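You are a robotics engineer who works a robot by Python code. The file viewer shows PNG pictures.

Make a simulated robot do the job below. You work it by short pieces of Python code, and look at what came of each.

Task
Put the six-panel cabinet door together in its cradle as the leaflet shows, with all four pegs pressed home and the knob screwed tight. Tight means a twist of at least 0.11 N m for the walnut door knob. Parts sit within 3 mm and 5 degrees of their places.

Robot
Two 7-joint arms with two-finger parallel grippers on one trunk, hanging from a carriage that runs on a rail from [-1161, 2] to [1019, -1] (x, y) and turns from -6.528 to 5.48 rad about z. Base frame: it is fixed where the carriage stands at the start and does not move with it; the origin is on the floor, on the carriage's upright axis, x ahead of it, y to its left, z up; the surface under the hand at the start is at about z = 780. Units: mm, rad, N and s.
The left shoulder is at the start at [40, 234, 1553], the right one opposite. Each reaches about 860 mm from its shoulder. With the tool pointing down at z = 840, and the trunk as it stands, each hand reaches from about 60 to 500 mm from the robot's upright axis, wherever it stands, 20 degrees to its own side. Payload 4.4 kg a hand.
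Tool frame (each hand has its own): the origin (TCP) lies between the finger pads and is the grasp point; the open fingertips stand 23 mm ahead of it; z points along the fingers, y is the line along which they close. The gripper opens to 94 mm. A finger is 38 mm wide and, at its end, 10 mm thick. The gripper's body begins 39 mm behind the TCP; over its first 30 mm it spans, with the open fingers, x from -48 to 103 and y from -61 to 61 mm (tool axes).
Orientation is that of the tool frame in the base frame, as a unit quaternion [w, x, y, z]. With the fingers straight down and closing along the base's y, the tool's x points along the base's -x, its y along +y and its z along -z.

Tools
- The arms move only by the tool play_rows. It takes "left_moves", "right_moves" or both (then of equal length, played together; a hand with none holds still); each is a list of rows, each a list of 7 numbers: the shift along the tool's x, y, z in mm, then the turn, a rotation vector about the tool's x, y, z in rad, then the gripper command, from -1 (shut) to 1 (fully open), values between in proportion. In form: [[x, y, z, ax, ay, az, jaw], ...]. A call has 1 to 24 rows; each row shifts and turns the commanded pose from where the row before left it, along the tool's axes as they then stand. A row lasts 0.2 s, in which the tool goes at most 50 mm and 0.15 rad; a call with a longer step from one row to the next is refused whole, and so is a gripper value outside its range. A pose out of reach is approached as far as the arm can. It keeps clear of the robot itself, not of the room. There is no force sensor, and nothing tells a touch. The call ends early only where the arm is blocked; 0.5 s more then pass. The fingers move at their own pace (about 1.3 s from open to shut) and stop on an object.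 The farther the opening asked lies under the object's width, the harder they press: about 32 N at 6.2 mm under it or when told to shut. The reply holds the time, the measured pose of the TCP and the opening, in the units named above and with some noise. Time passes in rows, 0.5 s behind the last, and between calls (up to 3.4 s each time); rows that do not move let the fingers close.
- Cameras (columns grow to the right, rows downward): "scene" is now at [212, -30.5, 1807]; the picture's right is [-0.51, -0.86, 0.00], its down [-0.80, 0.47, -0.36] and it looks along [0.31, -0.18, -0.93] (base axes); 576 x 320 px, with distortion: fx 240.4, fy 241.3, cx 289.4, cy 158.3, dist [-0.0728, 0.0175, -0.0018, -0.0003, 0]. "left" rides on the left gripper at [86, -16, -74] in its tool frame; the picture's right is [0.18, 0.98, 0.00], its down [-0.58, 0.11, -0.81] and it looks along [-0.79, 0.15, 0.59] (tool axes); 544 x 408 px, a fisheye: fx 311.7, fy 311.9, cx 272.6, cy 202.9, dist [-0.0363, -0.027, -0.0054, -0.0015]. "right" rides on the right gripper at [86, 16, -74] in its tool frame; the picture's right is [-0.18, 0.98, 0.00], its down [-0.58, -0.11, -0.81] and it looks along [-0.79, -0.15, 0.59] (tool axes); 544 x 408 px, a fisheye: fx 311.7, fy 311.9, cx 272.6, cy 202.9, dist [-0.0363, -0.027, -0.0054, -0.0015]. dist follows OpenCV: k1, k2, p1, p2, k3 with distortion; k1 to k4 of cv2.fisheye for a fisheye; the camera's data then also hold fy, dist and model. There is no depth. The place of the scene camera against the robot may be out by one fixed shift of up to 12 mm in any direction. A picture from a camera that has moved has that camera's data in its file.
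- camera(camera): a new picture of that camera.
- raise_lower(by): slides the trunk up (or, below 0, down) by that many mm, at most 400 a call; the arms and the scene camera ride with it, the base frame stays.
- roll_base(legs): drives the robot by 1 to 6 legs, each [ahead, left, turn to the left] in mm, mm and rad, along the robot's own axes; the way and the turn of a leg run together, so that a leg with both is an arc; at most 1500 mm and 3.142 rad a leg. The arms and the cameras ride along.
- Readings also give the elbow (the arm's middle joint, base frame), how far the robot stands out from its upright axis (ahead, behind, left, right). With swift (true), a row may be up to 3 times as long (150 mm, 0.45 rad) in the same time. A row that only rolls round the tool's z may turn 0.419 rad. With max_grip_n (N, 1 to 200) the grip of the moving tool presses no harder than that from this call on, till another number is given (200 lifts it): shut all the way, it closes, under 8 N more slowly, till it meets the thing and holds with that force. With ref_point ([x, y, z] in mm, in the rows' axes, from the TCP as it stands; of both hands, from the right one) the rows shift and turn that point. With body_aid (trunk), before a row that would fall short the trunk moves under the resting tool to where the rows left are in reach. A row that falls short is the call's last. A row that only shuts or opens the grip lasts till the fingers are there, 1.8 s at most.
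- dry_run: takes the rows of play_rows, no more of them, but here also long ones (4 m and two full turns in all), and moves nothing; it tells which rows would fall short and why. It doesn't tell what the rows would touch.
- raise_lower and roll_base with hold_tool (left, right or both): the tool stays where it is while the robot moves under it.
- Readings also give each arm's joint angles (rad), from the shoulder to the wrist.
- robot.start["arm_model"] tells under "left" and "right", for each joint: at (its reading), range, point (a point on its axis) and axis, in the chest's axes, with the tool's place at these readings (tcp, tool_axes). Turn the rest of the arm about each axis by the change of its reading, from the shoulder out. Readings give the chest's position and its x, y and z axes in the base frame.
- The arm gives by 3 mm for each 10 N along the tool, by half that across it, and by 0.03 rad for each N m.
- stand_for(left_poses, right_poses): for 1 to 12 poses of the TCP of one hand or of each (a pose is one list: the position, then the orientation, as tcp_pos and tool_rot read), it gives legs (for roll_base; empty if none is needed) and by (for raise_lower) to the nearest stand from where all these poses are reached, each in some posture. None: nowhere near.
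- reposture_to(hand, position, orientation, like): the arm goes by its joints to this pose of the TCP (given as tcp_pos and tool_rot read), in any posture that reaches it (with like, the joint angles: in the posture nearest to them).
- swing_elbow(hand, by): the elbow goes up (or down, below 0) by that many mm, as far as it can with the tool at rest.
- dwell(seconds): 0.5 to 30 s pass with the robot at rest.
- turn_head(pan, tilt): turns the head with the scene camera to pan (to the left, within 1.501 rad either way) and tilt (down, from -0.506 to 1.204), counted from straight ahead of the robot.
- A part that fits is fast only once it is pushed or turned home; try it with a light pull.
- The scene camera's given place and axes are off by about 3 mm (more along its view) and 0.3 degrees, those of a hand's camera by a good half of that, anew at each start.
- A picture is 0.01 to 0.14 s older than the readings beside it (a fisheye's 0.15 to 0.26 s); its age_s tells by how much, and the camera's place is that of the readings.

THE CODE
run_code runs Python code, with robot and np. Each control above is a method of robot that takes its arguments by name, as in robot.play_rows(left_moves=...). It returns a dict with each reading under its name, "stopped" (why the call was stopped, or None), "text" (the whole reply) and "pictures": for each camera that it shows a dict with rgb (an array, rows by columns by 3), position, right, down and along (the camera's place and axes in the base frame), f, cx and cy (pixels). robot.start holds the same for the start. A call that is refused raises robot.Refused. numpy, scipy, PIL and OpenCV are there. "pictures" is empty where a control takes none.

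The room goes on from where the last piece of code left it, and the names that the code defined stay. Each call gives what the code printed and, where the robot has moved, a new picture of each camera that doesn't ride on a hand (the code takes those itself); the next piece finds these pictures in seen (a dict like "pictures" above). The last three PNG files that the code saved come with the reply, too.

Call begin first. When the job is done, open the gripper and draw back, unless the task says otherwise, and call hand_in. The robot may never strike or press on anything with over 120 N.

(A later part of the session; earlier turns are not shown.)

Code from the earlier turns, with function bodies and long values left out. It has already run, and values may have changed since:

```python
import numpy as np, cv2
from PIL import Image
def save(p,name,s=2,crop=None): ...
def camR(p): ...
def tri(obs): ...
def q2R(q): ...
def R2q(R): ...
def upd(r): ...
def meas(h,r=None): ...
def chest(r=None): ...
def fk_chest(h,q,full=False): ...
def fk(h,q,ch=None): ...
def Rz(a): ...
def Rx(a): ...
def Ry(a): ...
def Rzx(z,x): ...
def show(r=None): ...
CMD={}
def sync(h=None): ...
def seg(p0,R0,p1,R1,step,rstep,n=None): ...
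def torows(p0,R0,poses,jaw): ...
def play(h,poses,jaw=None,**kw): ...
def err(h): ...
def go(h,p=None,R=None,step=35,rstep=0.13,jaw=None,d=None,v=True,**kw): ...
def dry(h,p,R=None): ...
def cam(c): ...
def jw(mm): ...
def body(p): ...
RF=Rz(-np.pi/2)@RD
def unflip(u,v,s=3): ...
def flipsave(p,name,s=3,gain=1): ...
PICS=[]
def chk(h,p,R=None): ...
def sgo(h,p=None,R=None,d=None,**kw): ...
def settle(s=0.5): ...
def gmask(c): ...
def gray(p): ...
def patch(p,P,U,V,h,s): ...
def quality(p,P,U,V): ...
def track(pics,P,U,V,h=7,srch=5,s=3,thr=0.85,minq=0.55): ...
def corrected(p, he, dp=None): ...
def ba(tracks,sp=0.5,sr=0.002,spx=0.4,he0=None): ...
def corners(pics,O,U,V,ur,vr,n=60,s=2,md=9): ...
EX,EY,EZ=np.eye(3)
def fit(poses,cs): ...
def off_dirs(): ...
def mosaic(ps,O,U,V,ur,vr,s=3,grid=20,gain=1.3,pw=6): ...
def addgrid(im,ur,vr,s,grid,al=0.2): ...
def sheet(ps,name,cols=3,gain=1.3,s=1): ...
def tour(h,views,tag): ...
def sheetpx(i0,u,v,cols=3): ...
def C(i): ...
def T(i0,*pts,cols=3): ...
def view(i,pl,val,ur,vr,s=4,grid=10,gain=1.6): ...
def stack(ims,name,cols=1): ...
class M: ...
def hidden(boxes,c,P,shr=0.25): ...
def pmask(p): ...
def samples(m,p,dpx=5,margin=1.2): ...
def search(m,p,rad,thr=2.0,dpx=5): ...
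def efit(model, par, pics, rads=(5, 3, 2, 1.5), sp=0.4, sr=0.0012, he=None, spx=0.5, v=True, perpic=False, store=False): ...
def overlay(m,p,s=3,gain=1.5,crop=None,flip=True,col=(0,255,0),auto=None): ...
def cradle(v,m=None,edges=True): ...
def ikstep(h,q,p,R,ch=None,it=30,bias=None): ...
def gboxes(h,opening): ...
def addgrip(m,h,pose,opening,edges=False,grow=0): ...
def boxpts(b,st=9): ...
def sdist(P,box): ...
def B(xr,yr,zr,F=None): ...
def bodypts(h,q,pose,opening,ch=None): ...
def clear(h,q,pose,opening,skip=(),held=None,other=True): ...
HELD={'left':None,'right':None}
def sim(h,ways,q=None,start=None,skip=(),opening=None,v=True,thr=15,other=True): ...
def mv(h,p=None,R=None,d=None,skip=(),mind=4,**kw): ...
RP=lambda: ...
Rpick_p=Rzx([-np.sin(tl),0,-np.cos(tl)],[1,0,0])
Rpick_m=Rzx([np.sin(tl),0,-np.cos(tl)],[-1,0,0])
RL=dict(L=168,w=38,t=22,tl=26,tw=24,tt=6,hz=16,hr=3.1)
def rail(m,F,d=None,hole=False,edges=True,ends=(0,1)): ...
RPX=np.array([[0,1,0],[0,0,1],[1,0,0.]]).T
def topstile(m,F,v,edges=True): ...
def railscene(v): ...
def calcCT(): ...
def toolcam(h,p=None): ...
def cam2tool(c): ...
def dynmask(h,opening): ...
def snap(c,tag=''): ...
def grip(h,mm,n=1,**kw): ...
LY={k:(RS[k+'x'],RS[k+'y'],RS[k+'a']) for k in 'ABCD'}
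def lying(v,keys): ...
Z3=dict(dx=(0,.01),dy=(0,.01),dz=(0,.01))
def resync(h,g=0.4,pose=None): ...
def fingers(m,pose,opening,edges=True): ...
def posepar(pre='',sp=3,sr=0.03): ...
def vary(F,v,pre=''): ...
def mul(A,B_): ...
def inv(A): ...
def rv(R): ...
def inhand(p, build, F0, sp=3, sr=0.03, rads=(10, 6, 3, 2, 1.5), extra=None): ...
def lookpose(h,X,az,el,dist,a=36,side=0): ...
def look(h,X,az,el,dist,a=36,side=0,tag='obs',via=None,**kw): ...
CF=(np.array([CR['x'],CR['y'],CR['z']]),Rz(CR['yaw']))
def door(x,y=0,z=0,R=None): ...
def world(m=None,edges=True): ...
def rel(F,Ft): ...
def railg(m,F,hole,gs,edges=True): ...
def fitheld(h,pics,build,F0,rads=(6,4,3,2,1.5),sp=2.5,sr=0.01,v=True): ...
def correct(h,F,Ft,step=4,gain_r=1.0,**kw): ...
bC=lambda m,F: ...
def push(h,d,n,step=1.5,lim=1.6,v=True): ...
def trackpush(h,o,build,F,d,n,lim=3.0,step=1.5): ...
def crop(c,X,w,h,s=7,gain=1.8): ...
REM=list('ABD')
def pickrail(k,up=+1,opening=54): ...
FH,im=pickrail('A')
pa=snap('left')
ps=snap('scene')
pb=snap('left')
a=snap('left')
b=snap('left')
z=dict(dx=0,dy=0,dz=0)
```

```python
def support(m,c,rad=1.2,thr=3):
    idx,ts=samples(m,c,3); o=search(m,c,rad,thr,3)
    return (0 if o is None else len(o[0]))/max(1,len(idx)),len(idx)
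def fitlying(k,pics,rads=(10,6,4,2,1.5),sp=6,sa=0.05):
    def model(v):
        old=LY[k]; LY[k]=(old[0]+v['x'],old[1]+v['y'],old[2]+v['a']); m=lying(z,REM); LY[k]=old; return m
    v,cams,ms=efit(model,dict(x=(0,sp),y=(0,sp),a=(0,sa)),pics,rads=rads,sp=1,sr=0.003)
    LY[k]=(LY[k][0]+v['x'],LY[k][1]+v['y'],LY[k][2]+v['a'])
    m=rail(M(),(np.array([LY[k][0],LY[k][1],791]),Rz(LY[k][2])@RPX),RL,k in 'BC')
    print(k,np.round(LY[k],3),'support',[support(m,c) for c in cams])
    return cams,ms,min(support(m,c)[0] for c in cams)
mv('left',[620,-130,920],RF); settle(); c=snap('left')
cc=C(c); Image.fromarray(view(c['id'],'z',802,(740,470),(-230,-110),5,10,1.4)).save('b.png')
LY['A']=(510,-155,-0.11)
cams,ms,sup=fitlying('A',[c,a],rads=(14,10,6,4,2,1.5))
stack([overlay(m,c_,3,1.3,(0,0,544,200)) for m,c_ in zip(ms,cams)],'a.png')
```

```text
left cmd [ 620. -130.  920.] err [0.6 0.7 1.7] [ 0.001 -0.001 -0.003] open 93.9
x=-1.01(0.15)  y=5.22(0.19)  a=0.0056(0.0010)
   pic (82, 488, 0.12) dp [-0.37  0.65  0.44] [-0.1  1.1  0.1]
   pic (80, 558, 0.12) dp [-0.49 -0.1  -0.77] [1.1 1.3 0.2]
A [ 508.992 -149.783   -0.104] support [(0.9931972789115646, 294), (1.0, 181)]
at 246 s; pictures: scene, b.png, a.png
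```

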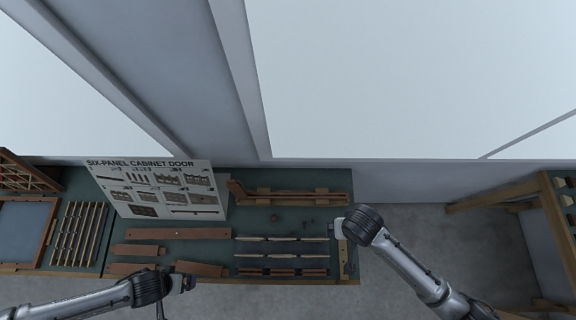

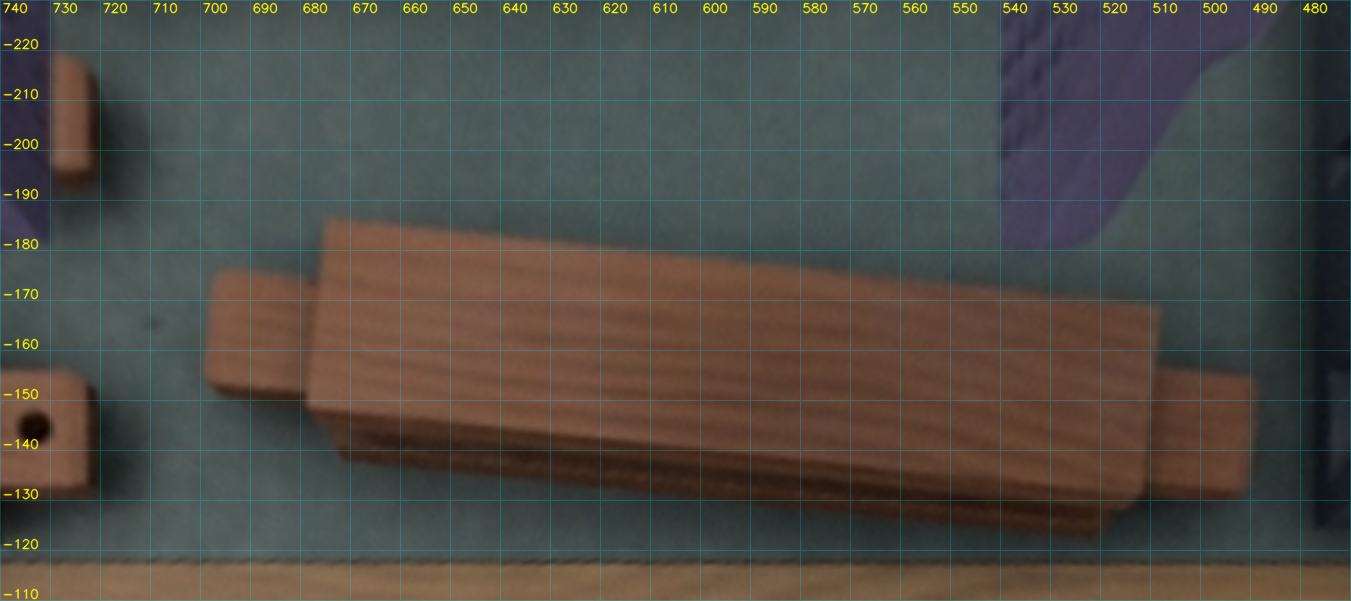

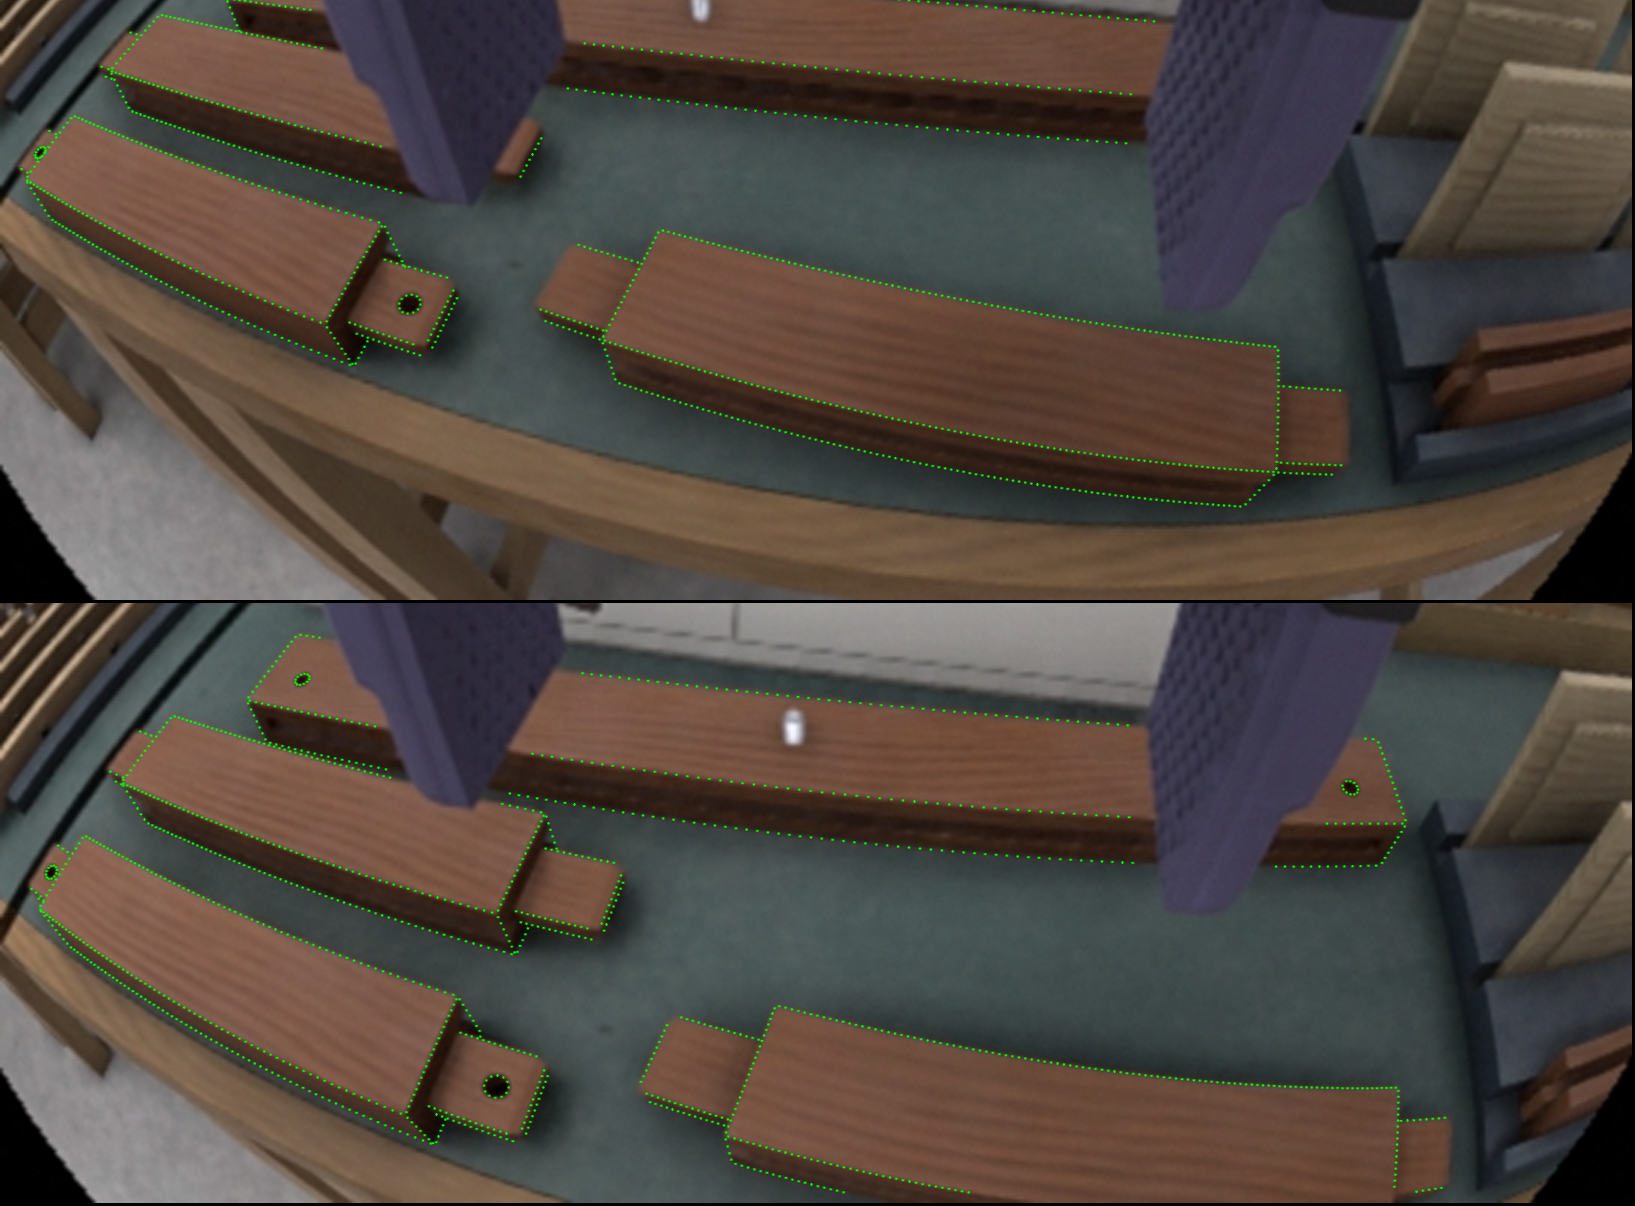

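```python
def guarded(h,p,R=None,inc=5,lim=3.5,step=None):
    p=np.array(p,float); p0=CMD[h][0].copy(); L=np.linalg.norm(p-p0); u=(p-p0)/L; n=int(np.ceil(L/inc-1e-6)); e0=(meas(h)[0]-p0)
    for k in range(1,n+1):
        go(h,p0+(p-p0)*k/n,R,step=step or inc,v=False); e=meas(h)[0]-CMD[h][0]-e0
        if -e@u>lim:
            go(h,d=-u*(-e@u+2),step=3,v=False); raise RuntimeError('lag %s at step %d of %d; backed off'%(np.round(e,1),k,n))
    print(h,'at',np.round(p,1),'err',*err(h))
def railgrasp(k,up):
    Rp=Rz(LY[k][2])@(Rpick_p if up>0 else Rpick_m); s=105 if up>0 else RL['L']-105
    return np.array([LY[k][0]+s*np.cos(LY[k][2]),LY[k][1]+s*np.sin(LY[k][2]),809]),Rp
def pickrail(k,up=+1,opening=54):
    g,Rp=railgrasp(k,up)
    mv('left',g+[0,0,121],Rp); resync('left',0.5); grip('left',opening)
    mv('left',g+[0,0,41]); settle(); p=snap('left','pick'+k)
    cams,ms,sup=fitlying(k,[p],rads=(6,4,2,1.5),sp=1.0,sa=0.01)
    Image.fromarray(overlay(ms[0],cams[0],2,1.3,(0,0,544,290))).save('pick.png')
    assert sup>0.8,'the rail is not where I thought'
    T=cam2tool(cams[0]); print('true tool - cmd',np.round(T[0]-CMD['left'][0],2),np.round(rv(T[1]@Rp.T),4))
    assert np.abs(T[0]-CMD['left'][0]).max()<5
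    resync('left',1.0,T); g,Rp=railgrasp(k,up)
    mv('left',g+[0,0,24],Rp,skip=('rails',),v=False); guarded('left',g,inc=6)
    r=grip('left',0); assert 36<r['left_opening']<39
    go('left',d=[0,0,30],step=10,v=False); go('left',d=[0,0,90],v=False); settle(); p2=snap('left','held'+k); REM.remove(k)
    F0=mul(inv((np.array([623.4,-214.3,809]),Rpick_p)),(np.array([518.4,-214.3,791]),RPX))
    FH_,c,m,v=inhand(p2,lambda m,F,v:rail(m,F,RL,k in 'BC'),F0,sp=1.5,sr=0.006)
    HELD['left']=FH_[0]+boxpts(((-19,19),(-11,11),(-26,194)))@FH_[1].T
    return FH_,overlay(m,c,2,1.3,(0,0,544,290))
FH,im=pickrail('A'); Image.fromarray(im).save('a.png')
```

```text
left cmd [ 613.4 -160.7  930. ] err [1.5 1.2 1. ] [ 0.001 -0.003 -0.   ] open 93.9
left opening 54.4 err [0.4 0.5 0.5] [ 0.    -0.001 -0.   ]
left cmd [ 613.4 -160.7  850. ] err [0.8 1.8 0.5] [ 0.    -0.001 -0.   ] open 54.4
x=-0.64(0.66)  y=0.21(0.38)  a=-0.0000(0.0022)
   pic (83, 167, 0.14) dp [ 0.56  0.6  -1.3 ] [ 1.1 -0.3  1.5]
A [ 508.352 -149.576   -0.104] support [(0.9512195121951219, 164)]
true tool - cmd [-0.48  1.35  0.02] [ 0.0025 -0.0049  0.0004]
left at [ 612.8 -160.5  809. ] err [ 0.  -0.2  0.1] [-0.001  0.003  0.002]
left opening 37.2 err [ 0.1  0.1 -0.2] [0.001 0.003 0.002]
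x=0.13(0.16)  y=-0.33(0.35)  z=-0.45(0.59)  a=0.0018(0.0051)  b=0.0010(0.0034)  c=0.0032(0.0020)
   pic (84, 70, 0.17) dp [-0. -0. -0.] [-0.  0.  0.]
at 259 s; pictures: scene, pick.png, a.png
```

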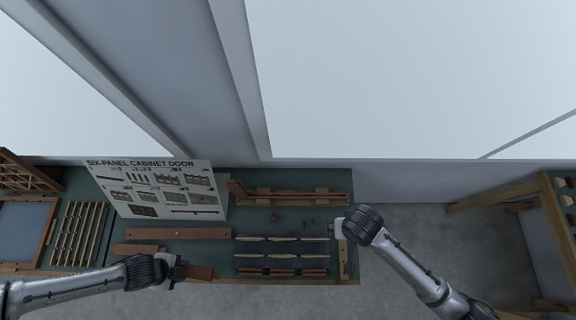

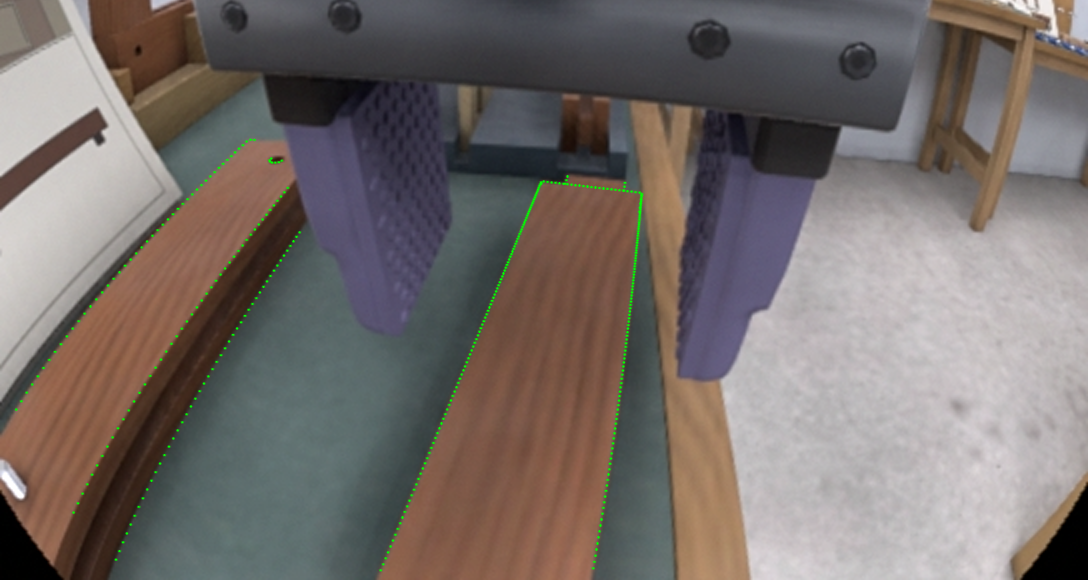

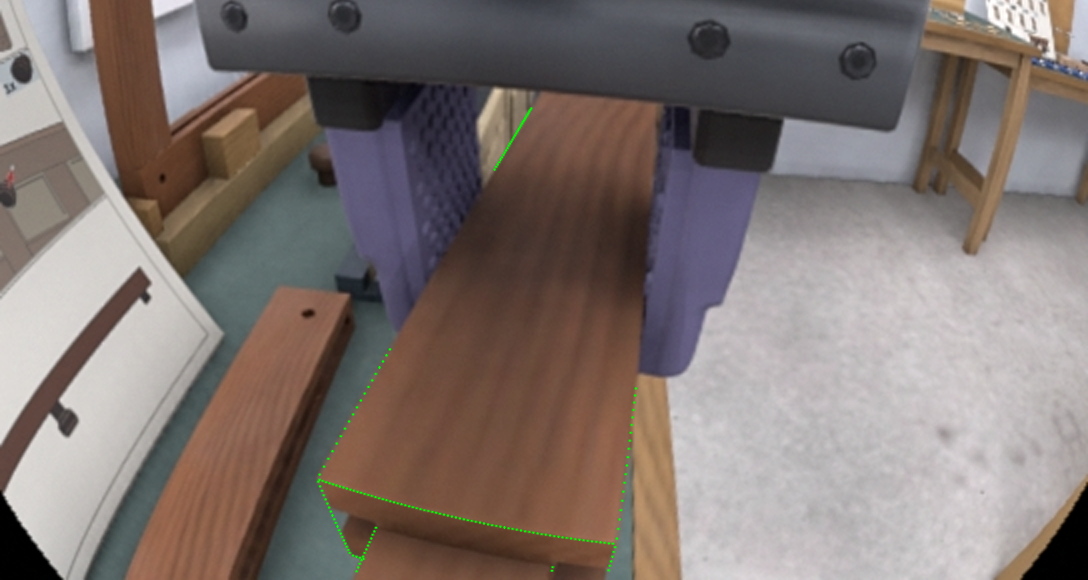

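```python
RX=[184.7,61.6,-61.6,-184.7]
def bring(i,FH,via=True):
    tp=mul(door(RX[i],0,36),inv(FH))
    if via:
        mv('left',[CMD['left'][0][0],-200,1010],v=False); resync('left',0.3)
        mv('left',[max(tp[0][0],400),-280,1040],tp[1],v=False); resync('left',0.3)
    mv('left',[tp[0][0],-320,1030],tp[1],v=False); resync('left',0.3)
    mv('left',tp[0]+[0,0,25],tp[1],v=False); resync('left',0.3)
    mv('left',tp[0],tp[1],skip=('stile',),step=10); show()
def two(i,build,F0,order=1,**kw):
    J=door(RX[i],0,20)[0]; vs=[(88,25,225),(48,20,290)][::order]
    ps=[look('right',J,*v,mind=9) for v in vs]
    F,cams,ms=fitheld('left',ps,build,F0,**kw); print('shoulder',rel(F,door(RX[i])),'tip',np.round(F[0]+F[1]@[0,0,-26]-door(RX[i])[0],2))
    stack([overlay(m,c,5,1.6,auto=(J,80,70)) for m,c in zip(ms,cams)],'a.png',2)
    return F
bM=lambda m,F:railg(m,F,False,(-1,1))
mv('right',[60,-300,1000],RF)
bring(1,FH)
F=two(1,bM,mul(CMD['left'],FH),-1)
```

```text
right cmd [  60. -300. 1000.] err [ 0.4  0.2 -0.8] [ 0.  0. -0.] open 94.3
left cmd [ 319.5 -400.5  991.2] err [-0.4  0.9 -0. ] [-0.001  0.002 -0.   ] open 37.2
left [319.1, -399.6, 991.2] [0.456, 0.542, -0.541, 0.452] open 37.2 q [0.553, 0.379, -1.763, 1.621, -0.902, -1.496, -1.196] elb [613.4, -220.0, 1165.1]
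right [60.8, -300.1, 999.5] [0.0, 0.707, 0.707, -0.001] open 94.3 q [-0.028, 0.59, -0.625, 2.096, 0.45, -1.688, 0.787] elb [-159.3, -59.2, 1152.9]
base [268.3, -1.7, -1.562] chest [267.6, -1.0, 1474.2] out [426.0, 94.0, 416.0, 508.0] t 267.6 stopped None
x=-0.53(0.32)  y=-1.22(0.18)  z=2.71(0.25)  a=-0.0020(0.0033)  b=0.0005(0.0054)  c=-0.0095(0.0068)
   pic (85, 561, 0.24) dp [ 0.4  -0.08 -0.55] [-0.8 -2.7 -1.4]
   pic (86, 247, 0.2) dp [-0.43 -0.25 -0.18] [2.4 0.1 0.7]
shoulder (array([-0.53, -1.22, 38.71]), array([-0.002 ,  0.0005, -0.0095])) tip [-0.54 -1.27 12.71]
at 273 s; pictures: scene, a.png
```

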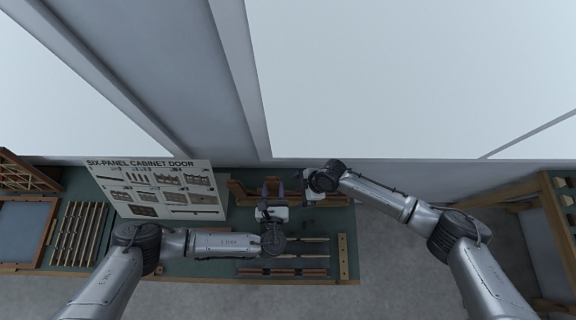

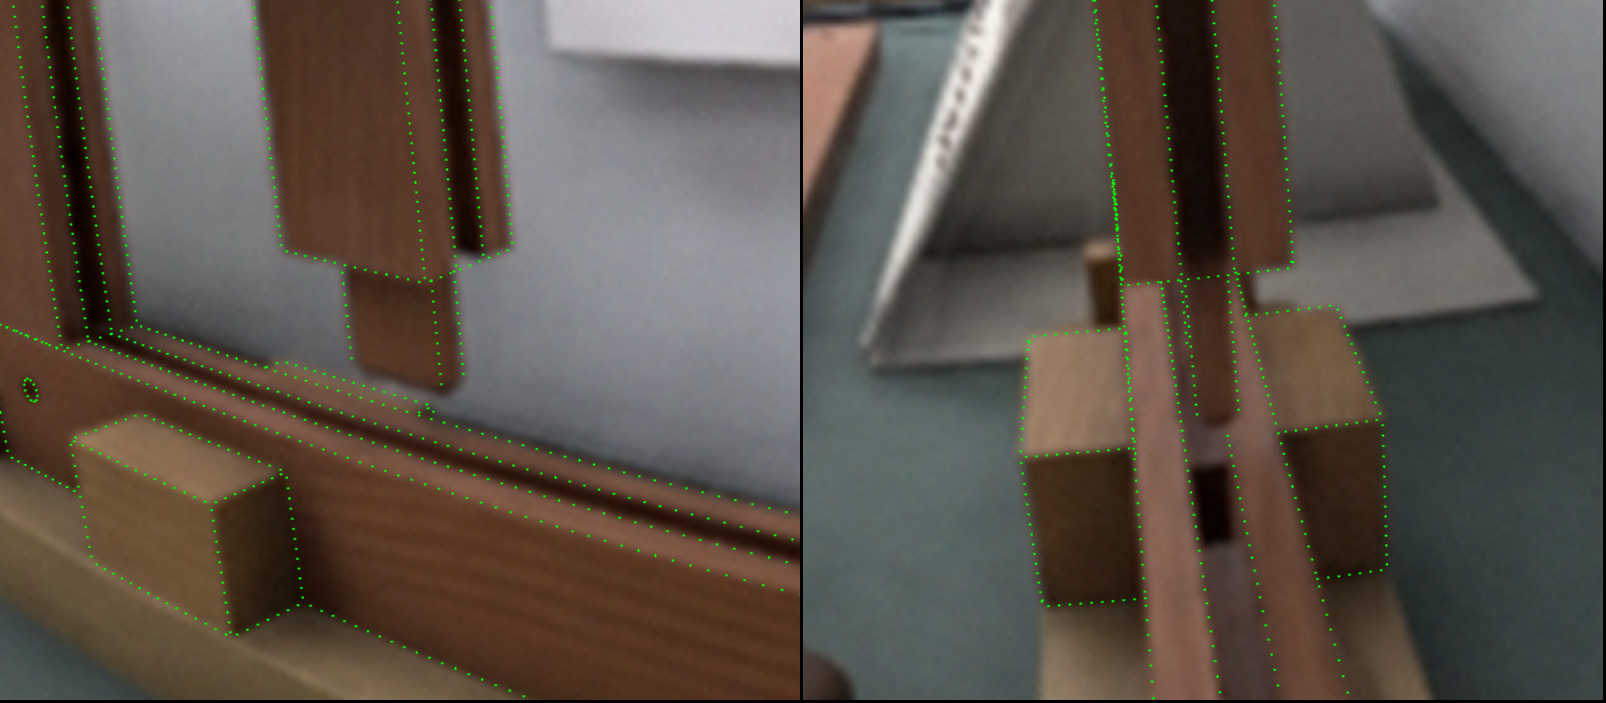

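```python
def side(build,F,i,**kw):
    p=snap('right'); F,cams,ms=fitheld('left',[p],build,F,rads=(3,2,1.5),sp=0.7,sr=0.004,v=False); print('side view',rel(F,door(RX[i]))); return F
def togroove(i,build,F):
    Fn=correct('left',F,door(RX[i],0,32)); go('left',d=[0,0,-3],step=2,v=False); settle()
    F=side(build,(Fn[0]+[0,0,-3],Fn[1]),i); dy=-rel(F,door(RX[i]))[0][1]
    if abs(dy)>0.25: go('left',d=[0,dy,0],v=False); F=(F[0]+[0,dy,0],F[1])
    z0=F[0][2]-CF[0][2]
    F,cams,ms=trackpush('left','right',build,F,[0,0,-(z0-21)/4],4,lim=3.5)
    return F
F=togroove(1,bM,F)
F=two(1,bM,F,1,sp=1,rads=(3,2,1.5,1.5))
```

```text
left cmd [ 319.8 -399.5  984.6] err [-1.5  0.4  0.8] [-0.005  0.004 -0.004] open 37.2
side view (array([-0.25, -0.32, 28.44]), array([-0.0008, -0.0001,  0.0004]))
0 cmd 1.9 read [ 0.8 -0.8 -1. ] seen [61.6 -0.4 28.1] [-0.001  0.     0.001] lag 1.5 rot [-0.004  0.002  0.001]
1 cmd 3.7 read [ 0.2 -0.4 -2.8] seen [61.5 -0.5 25.9] [-0.002  0.001  0.001] lag 1.2 rot [-0.004  0.002  0.001]
2 cmd 5.6 read [-0.9  0.  -4.3] seen [61.5 -0.5 24.4] [-0.003  0.001  0.001] lag 1.5 rot [-0.004  0.    -0.001]
3 cmd 7.4 read [-1.1  0.1 -4.3] seen [61.4 -0.5 24. ] [-0.003  0.001  0.001] lag 3.0 rot [-0.007 -0.    -0.002]
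x=-0.28(0.31)  y=-0.14(0.18)  z=-0.05(0.25)  a=-0.0005(0.0033)  b=-0.0015(0.0055)  c=-0.0043(0.0066)
   pic (92, 215, 0.23) dp [-0.25 -0.2  -0.31] [1.8 0.1 0.6]
   pic (93, 525, 0.25) dp [-0.59  0.07  1.19] [-1.2 -3.3 -1.5]
shoulder (array([-0.48, -0.59, 23.95]), array([-0.0033, -0.0007, -0.0034])) tip [-0.46 -0.68 -2.05]
at 280 s; pictures: scene, a.png
```

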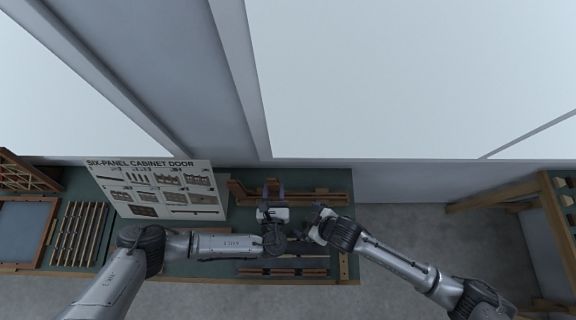

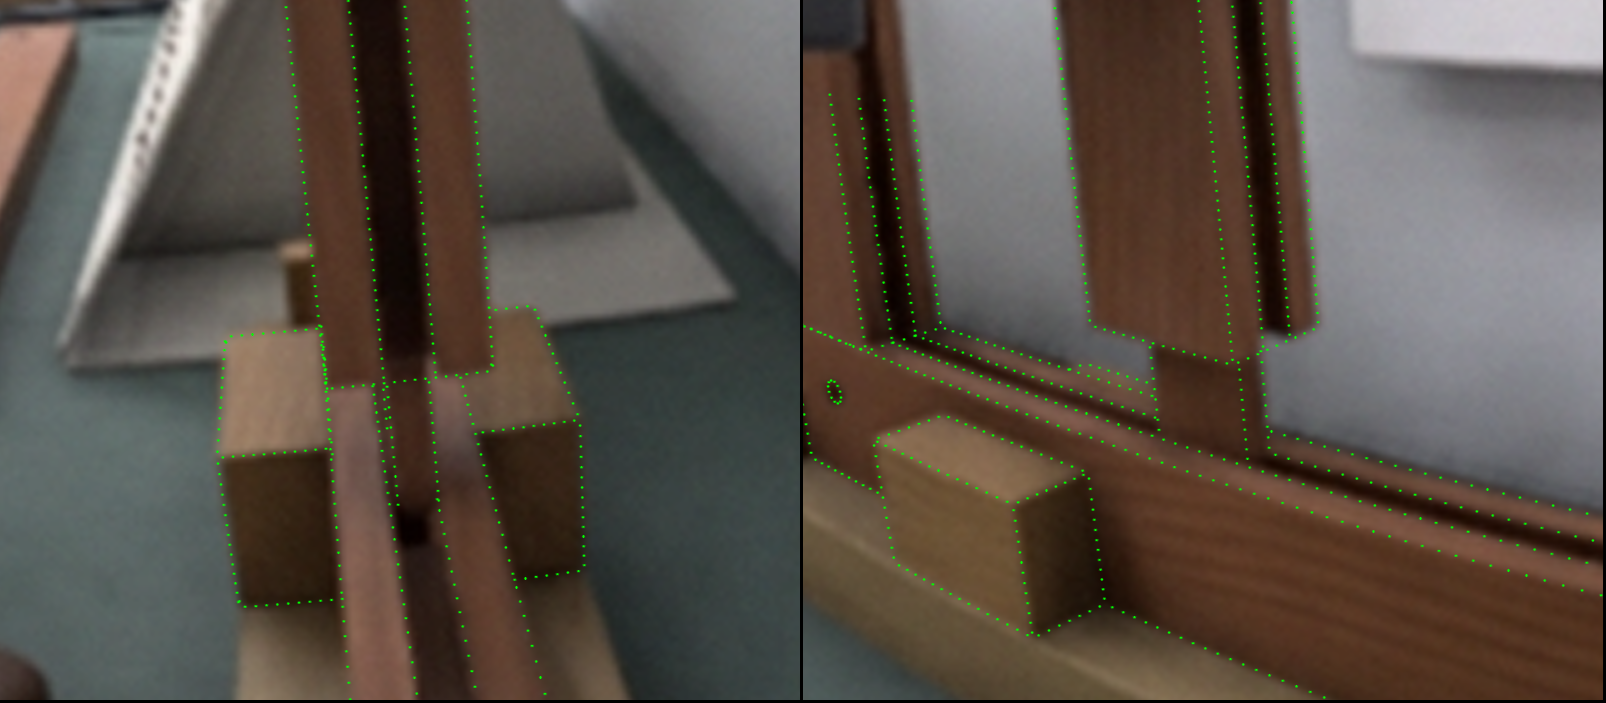

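```python
def wiggle(h,r=0.8,ax=(EX,EY),n=8,turns=1):
    p0,R0=CMD[h]; ps=[(p0+r*(np.cos(a)*ax[0]+np.sin(a)*ax[1]),R0) for a in np.arange(n*turns)*2*np.pi/n]+[(p0,R0)]
    m0=meas(h)[0]; play(h,ps); print('wiggle moved',np.round(meas(h)[0]-m0,1),'err',*err(h)); return meas(h)[0]-m0
look('right',door(RX[1],0,20)[0],60,22,280,mind=9)
m0=meas('left')[0]; go('left',d=[0.5,0.7,0]); dz=(meas('left')[0]-m0)[2]; print(dz)
F,cams,ms=trackpush('left','right',bM,(F[0]+[0.3,0.4,dz],F[1]),[0,0,-2],12,lim=3.5)
stack([overlay(m,c,7,1.8,auto=(door(RX[1],0,20)[0],60,50)) for m,c in zip(ms,cams)],'a.png',1)
```

```text
left cmd [ 320.3 -398.5  974.1] err [-1.9 -0.8  2.9] [-0.005 -0.001  0.   ] open 37.2
0.0
0 cmd 2.0 read [0.1 0.1 0. ] seen [61.4 -0.5 23.9] [-0.004 -0.    -0.004] lag 2.0 rot [-0.007  0.002 -0.004]
1 cmd 4.0 read [-0.3 -1.3 -0.5] seen [61.6 -0.8 23.7] [-0.003 -0.    -0.004] lag 3.7 rot [-0.014  0.    -0.001]
at 283 s; pictures: scene, a.png
```

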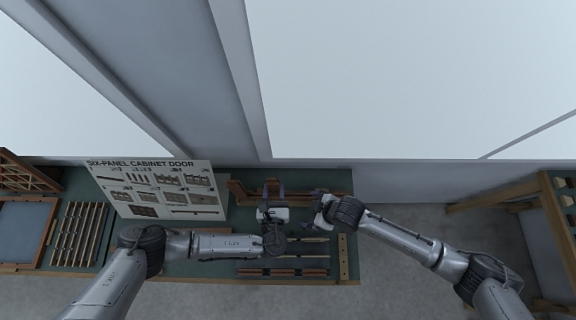

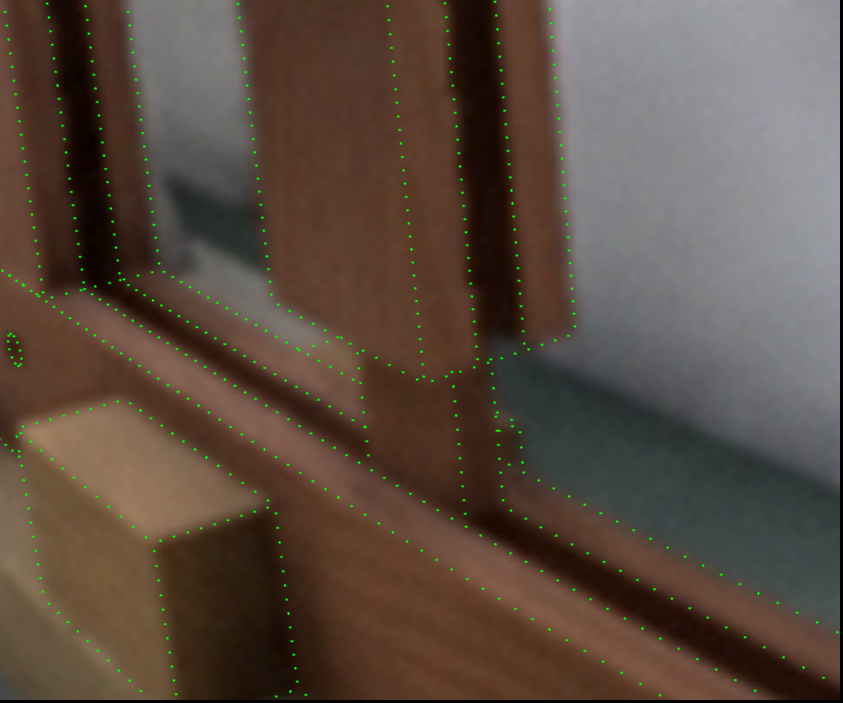

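```python
go('left',d=[0,0,7],step=2); settle()
look('right',door(RX[1],0,20)[0],88,25,225,mind=9)
F=side(bM,door(RX[1],0,24),1)
go('left',d=[0,0,-1.2],step=2); wiggle('left',0.9)
F=side(bM,(F[0]+[0,0,-0.6],F[1]),1)
F,cams,ms=trackpush('left','right',bM,F,[0,0,-1.2],3,lim=1.8)
stack([overlay(m,c,7,1.8,auto=(door(RX[1],0,20)[0],60,50)) for m,c in zip(ms,cams)],'a.png',1)
```

```text
left cmd [ 320.3 -398.5  977.1] err [-0.7 -1.1  1.9] [-0.011  0.004 -0.002] open 37.6
side view (array([ 0.41,  0.53, 24.47]), array([ 0.0031,  0.0005, -0.0006]))
left cmd [ 320.3 -398.5  975.9] err [-0.  -0.9  0.7] [-0.007  0.001  0.   ] open 37.6
wiggle moved [-0.2  0.   0. ] err [-0.2 -0.9  0.7] [-0.008  0.001 -0.005]
side view (array([ 0.61,  0.38, 24.  ]), array([ 0.0053,  0.0007, -0.0005]))
0 cmd 1.2 read [-0.1  0.   0. ] seen [62.3  0.3 23.9] [ 0.006  0.001 -0.001] lag 1.1 rot [-0.009 -0.    -0.004]
1 cmd 2.4 read [-0.2  0.1 -0.1] seen [62.5  0.4 23.8] [ 0.006  0.001 -0.001] lag 2.2 rot [-0.005 -0.002 -0.002]
at 290 s; pictures: scene, a.png
```

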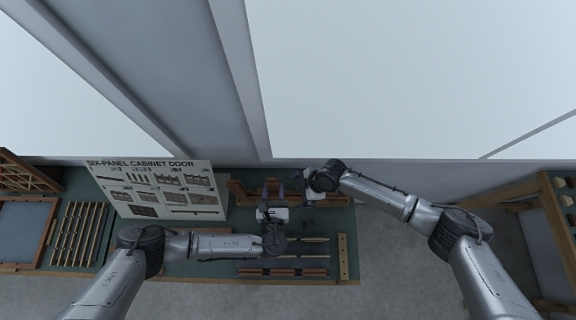

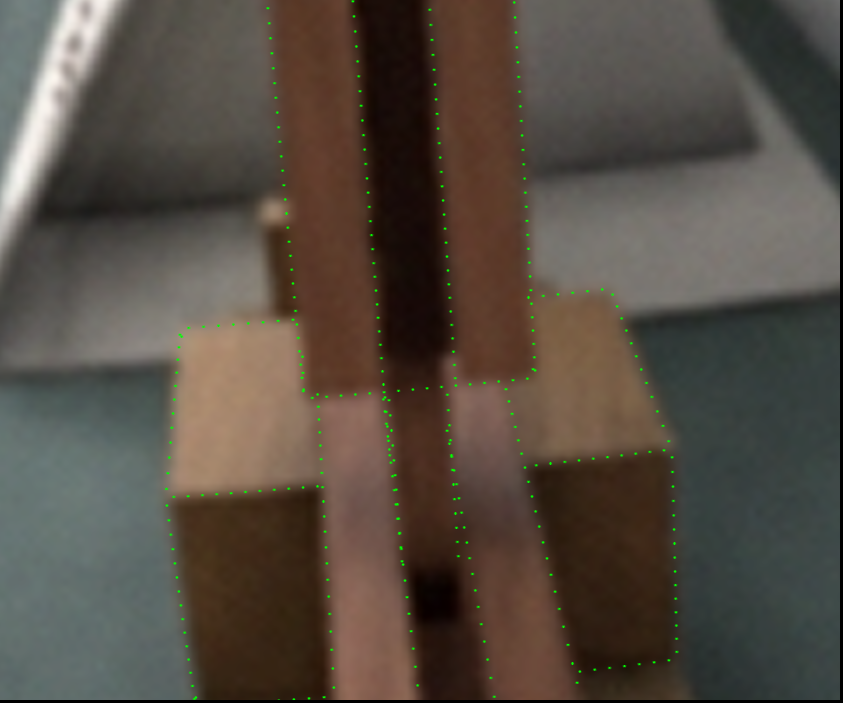

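```python
def sweep(h,ax,amp=2.5,n=10,cyc=1):
    p0,R0=CMD[h]; ps=[(p0+amp*np.sin(a)*np.array(ax,float),R0) for a in np.arange(1,n*cyc+1)*2*np.pi/n]
    m0=meas(h)[0]; play(h,ps); print('sweep moved',np.round(meas(h)[0]-m0,1),'err',*err(h)); return meas(h)[0]-m0
go('left',d=[-0.3,-0.5,1.5],step=2)
d=sweep('left',-EY,2.5,12)
F=side(bM,(F[0]+[0,-0.3,d[2]],F[1]),1)
F,cams,ms=trackpush('left','right',bM,F,[0,0,-1.2],3,lim=1.8)
stack([overlay(m,c,7,1.8,auto=(door(RX[1],0,20)[0],60,50)) for m,c in zip(ms,cams)],'a.png',1)
```

```text
left cmd [ 320. -399.  975.] err [-0.2 -0.6  1.6] [-0.004 -0.004 -0.001] open 37.6
sweep moved [0.  0.1 0. ] err [-0.2 -0.5  1.6] [-0.004 -0.002  0.001]
side view (array([ 0.97,  0.4 , 23.68]), array([ 0.005 ,  0.0014, -0.0018]))
0 cmd 1.2 read [-0.1 -0.2 -0.3] seen [62.7  0.2 23.5] [ 0.006  0.002 -0.002] lag 1.0 rot [-0.003 -0.003 -0.   ]
1 cmd 2.4 read [-0.4 -0.1 -0.4] seen [62.9  0.2 23.4] [ 0.006  0.002 -0.003] lag 2.1 rot [-0.003 -0.005 -0.   ]
at 294 s; pictures: scene, a.png
```

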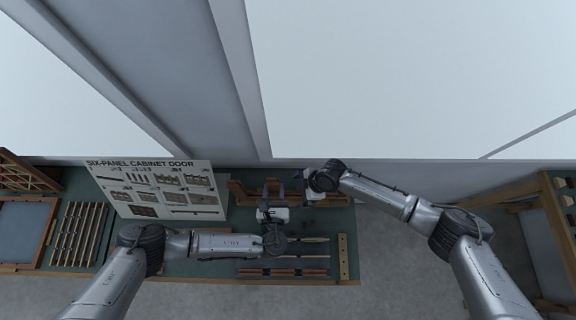

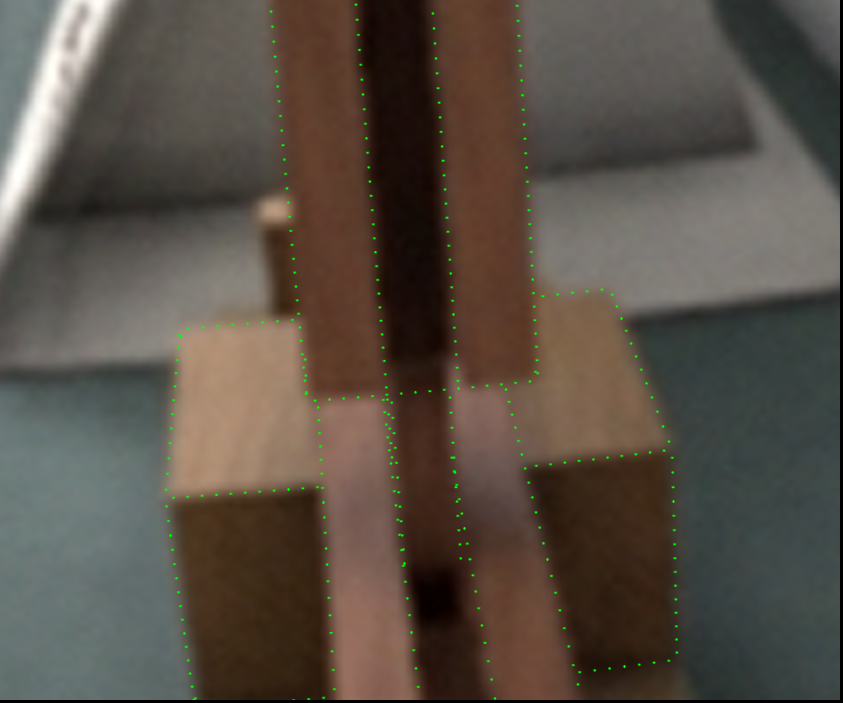

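```python
go('left',d=[0,0,5.5],step=2); settle()
F=side(bM,door(RX[1],0,25),1)
def centre(build,F,i,ty=-0.12,tol=0.13,n=5):
    for k in range(n):
        tip=CF[1].T@(F[0]+F[1]@[0,0,-26]-door(RX[i])[0]); dy=ty-tip[1]; print('  tip',np.round(tip,2))
        if abs(dy)<tol: break
        go('left',d=[0,dy*0.9,0],v=False); F=side(build,(F[0]+[0,dy*.5,0],F[1]),i)
    return F
F=centre(bM,F,1)
print('kin',rel(mul(meas('left'),FH),door(RX[1])))
F,cams,ms=trackpush('left','right',bM,F,[0,0,-1.2],4,lim=2.5)
stack([overlay(m,c,7,1.8,auto=(door(RX[1],0,20)[0],60,50)) for m,c in zip(ms,cams)],'a.png',1)
```

```text
left cmd [ 320.  -399.   978.1] err [-0.1 -1.2  0.7] [ 0.002  0.002 -0.001] open 37.6
side view (array([ 0.2 ,  0.71, 25.26]), array([ 0.0059,  0.    , -0.0004]))
  tip [ 0.2   0.86 -0.74]
side view (array([ 0.26,  0.74, 25.29]), array([ 0.0093, -0.    , -0.0009]))
  tip [ 0.26  0.98 -0.71]
side view (array([ 0.4 ,  0.75, 25.31]), array([ 0.0114,  0.0001, -0.0017]))
  tip [ 0.4   1.04 -0.69]
side view (array([ 0.43,  0.09, 25.22]), array([ 0.0135,  0.0001, -0.0015]))
  tip [ 0.43  0.44 -0.77]
side view (array([ 0.29, -0.89, 25.12]), array([ 0.0141,  0.0001, -0.0006]))
  tip [ 0.29 -0.53 -0.87]
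side view (array([ 0.16, -1.27, 25.19]), array([0.0142, 0.    , 0.0007]))
kin (array([ 0.37, -0.84, 23.53]), array([0.0023, 0.0021, 0.0068]))
0 cmd 1.2 read [-0.5 -0.4 -1. ] seen [62.  -1.3 24.6] [0.013 0.001 0.001] lag 0.6 rot [ 0.002  0.001 -0.003]
1 cmd 2.4 read [-0.4  0.1 -1.1] seen [61.9 -1.  24.1] [0.012 0.001 0.   ] lag 1.3 rot [-0.001  0.004 -0.004]
2 cmd 3.6 read [-0.6 -0.3 -1.1] seen [62.  -0.9 23.9] [0.011 0.001 0.   ] lag 2.3 rot [-0.001  0.002 -0.002]
3 cmd 4.8 read [-0.8 -0.1 -1.1] seen [62.  -1.  23.9] [0.011 0.001 0.   ] lag 3.5 rot [-0.002 -0.002 -0.001]
at 300 s; pictures: scene, a.png
```

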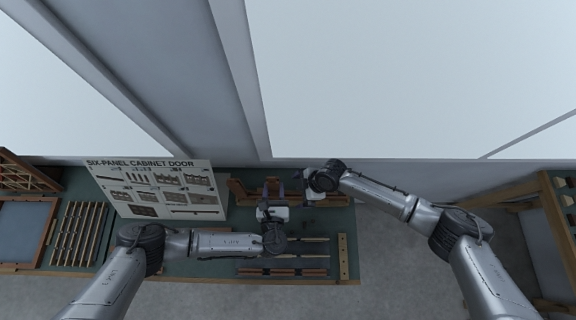

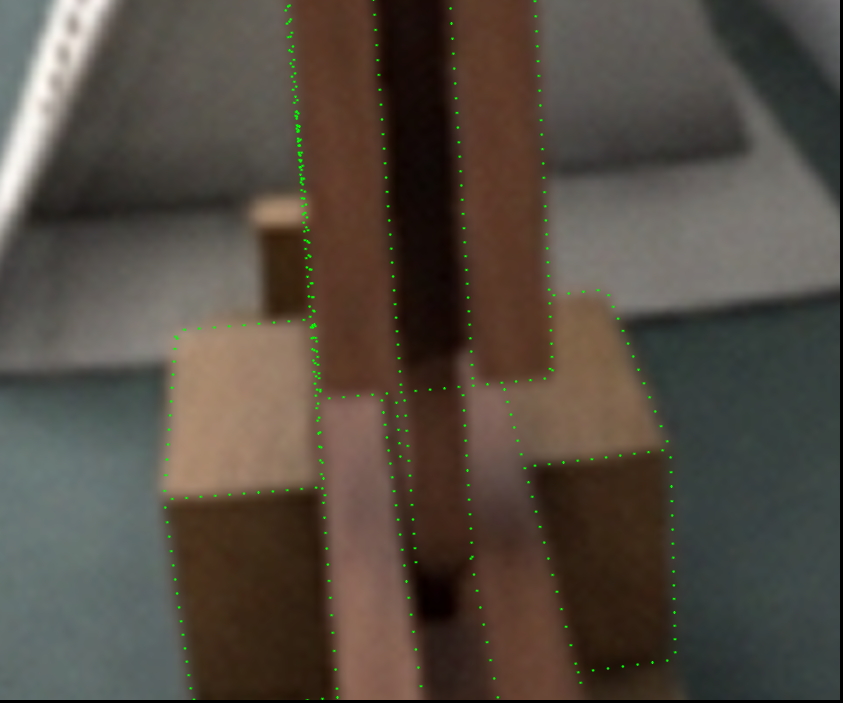

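```python
go('left',d=[0,0,8.5],step=2); settle()
F=side(bM,door(RX[1],-1,28.3),1); F=side(bM,F,1)
Fn=correct('left',F,door(RX[1],0,28)); settle(); F=side(bM,Fn,1)
F=centre(bM,F,1,ty=0.0,tol=0.15,n=3)
z0=F[0][2]-CF[0][2]
F,cams,ms=trackpush('left','right',bM,F,[0,0,-(z0-22.8)],1,lim=2.5)
stack([overlay(m,c,7,1.8,auto=(door(RX[1],0,20)[0],60,50)) for m,c in zip(ms,cams)],'a.png',1)
```

```text
left cmd [ 320.  -402.   981.8] err [-0.7 -0.6  0.6] [-0.002  0.002 -0.001] open 37.6
side view (array([ 0.03, -1.72, 28.76]), array([ 0.0015, -0.0002,  0.0027]))
side view (array([-0.04, -1.77, 28.83]), array([ 0.002 , -0.0006,  0.0046]))
left cmd [ 320.2 -400.   981. ] err [1.7 0.  0.7] [0.001 0.001 0.007] open 37.6
side view (array([ 0.51,  0.24, 28.67]), array([ 0.0049,  0.0004, -0.0001]))
  tip [0.5  0.37 2.67]
side view (array([ 0.38, -0.6 , 28.3 ]), array([0.0069, 0.0002, 0.0002]))
  tip [ 0.38 -0.42  2.3 ]
side view (array([ 0.44, -0.33, 28.24]), array([0.0087, 0.0003, 0.0004]))
  tip [ 0.43 -0.1   2.24]
0 cmd 5.4 read [-0.3  0.8 -3.6] seen [62.3 -0.4 25. ] [0.01  0.001 0.001] lag 2.2 rot [-0.001  0.001  0.005]
at 305 s; pictures: scene, a.png
```

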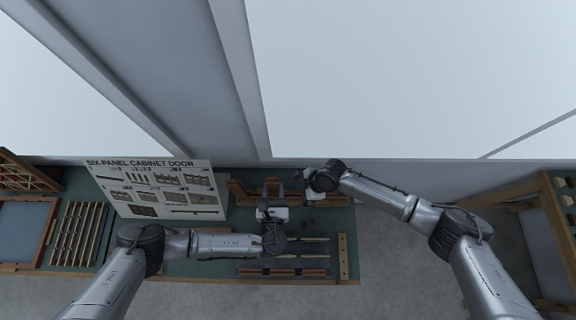

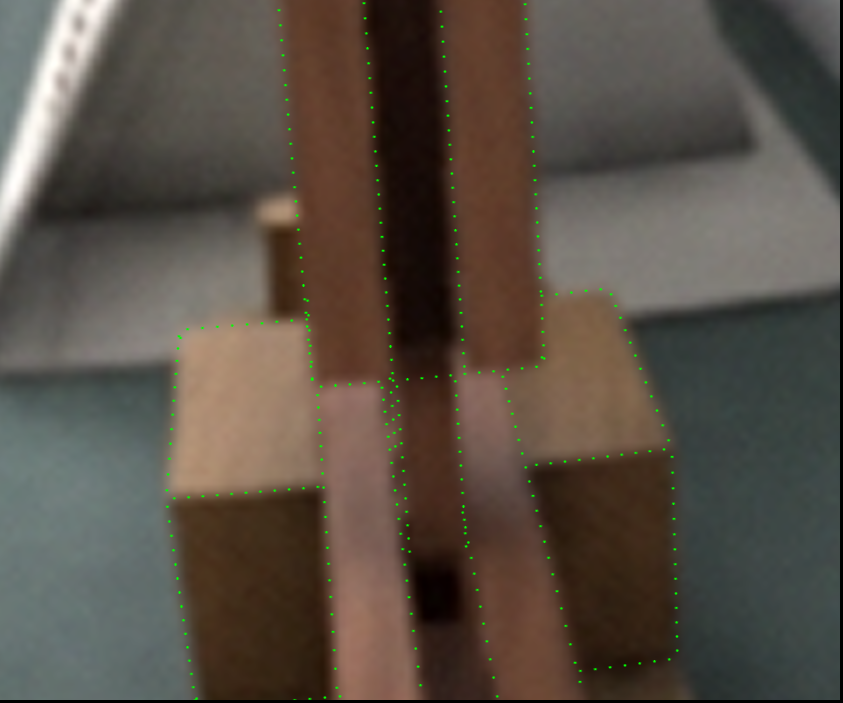

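```python
F,cams,ms=trackpush('left','right',bM,F,[0,0,-1.0],5,lim=1.9)
stack([overlay(m,c,7,1.8,auto=(door(RX[1],0,20)[0],60,50)) for m,c in zip(ms,cams)],'a.png',1)
```

```text
0 cmd 1.0 read [-0.3 -0.2 -1.8] seen [62.5 -0.2 23.2] [0.01  0.001 0.   ] lag -0.8 rot [-0.002  0.002  0.006]
1 cmd 2.0 read [-0.4 -1.  -3.4] seen [62.7 -0.1 21.8] [ 0.011  0.001 -0.   ] lag -1.2 rot [-0.002  0.002  0.006]
2 cmd 3.0 read [ 0.2 -0.3 -5.4] seen [63.  -0.  20.4] [ 0.011  0.002 -0.   ] lag -1.6 rot [-0.002  0.002  0.002]
3 cmd 4.0 read [ 0.1 -0.2 -5.4] seen [62.8 -0.  19.7] [ 0.011  0.001 -0.   ] lag -1.3 rot [-0.003  0.001  0.003]
4 cmd 5.0 read [-1.7 -0.4 -5.2] seen [62.7 -0.  19.4] [ 0.011  0.001 -0.   ] lag -0.6 rot [-0.002 -0.     0.004]
at 307 s; pictures: scene, a.png
```

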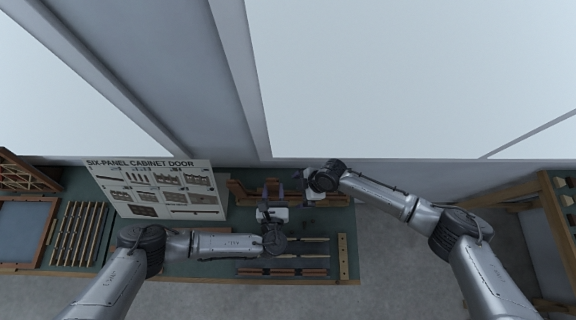

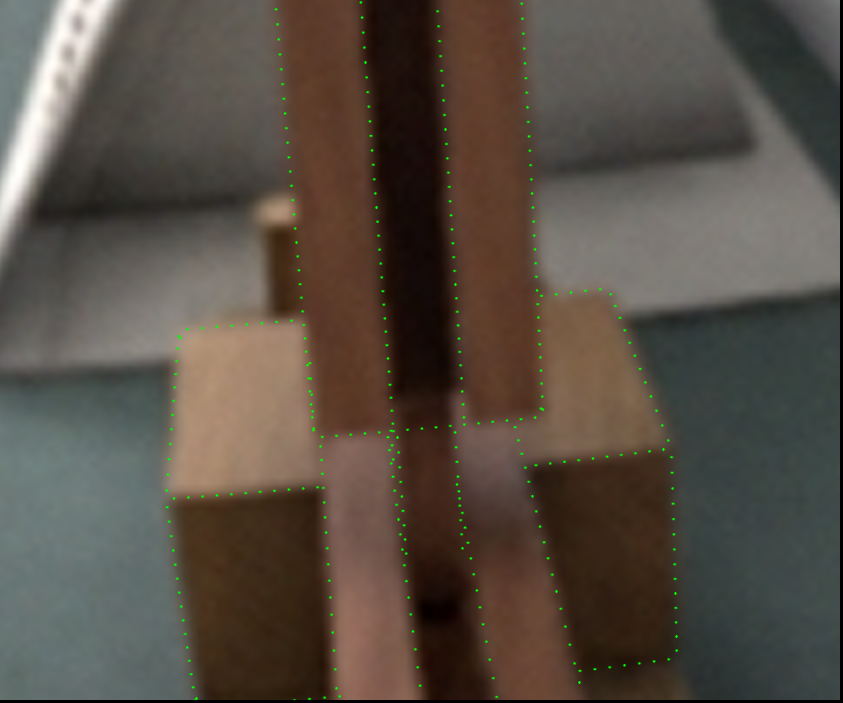

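```python
def front(i,build,F,v=False):
    p=snap('right')
    def model(v_,p):
        m=world(); build(m,vary(F,v_)); addgrip(m,'left',p['tools']['left'],p['opens']['left'],grow=3); return m
    par=posepar('',1.5,0.006); par['y']=(door(RX[i])[0][1]-0.1-F[0][1],0.05); par['c']=(-rv(F[1]@CF[1].T)[2],0.002)
    v_,cams,ms=efit(model,par,[p],rads=(3,2,1.5,1.5),sp=1.2,sr=0.003,perpic=True,v=v); F=vary(F,v_)
    print('front view',rel(F,door(RX[i])),'tip x',round((F[0]+F[1]@[0,0,-26]-door(RX[i])[0])[0],2)); return F,cams,ms
look('right',door(RX[1],0,20)[0],46,20,292,mind=9)
F,cams,ms=front(1,bM,F,True); F,cams,ms=front(1,bM,F)
stack([overlay(m,c,7,1.8,auto=(door(RX[1],0,20)[0],90,60)) for m,c in zip(ms,cams)],'a.png',1)
```

```text
x=-0.85(0.28)  y=-0.1381(0.0499)  z=-1.20(0.30)  a=-0.0007(0.0049)  b=0.0017(0.0047)  c=0.0001(0.0020)
   pic (127, 525, 0.26) dp [-1.37  0.03  0.1 ] [ 0.9 -1.5 -1.2]
front view (array([ 0.3 , -0.1 , 18.22]), array([ 0.0107,  0.0031, -0.0001])) tip x 0.22
front view (array([ 0.27, -0.1 , 18.14]), array([ 0.0109,  0.0039, -0.0001])) tip x 0.17
at 309 s; pictures: scene, a.png
```

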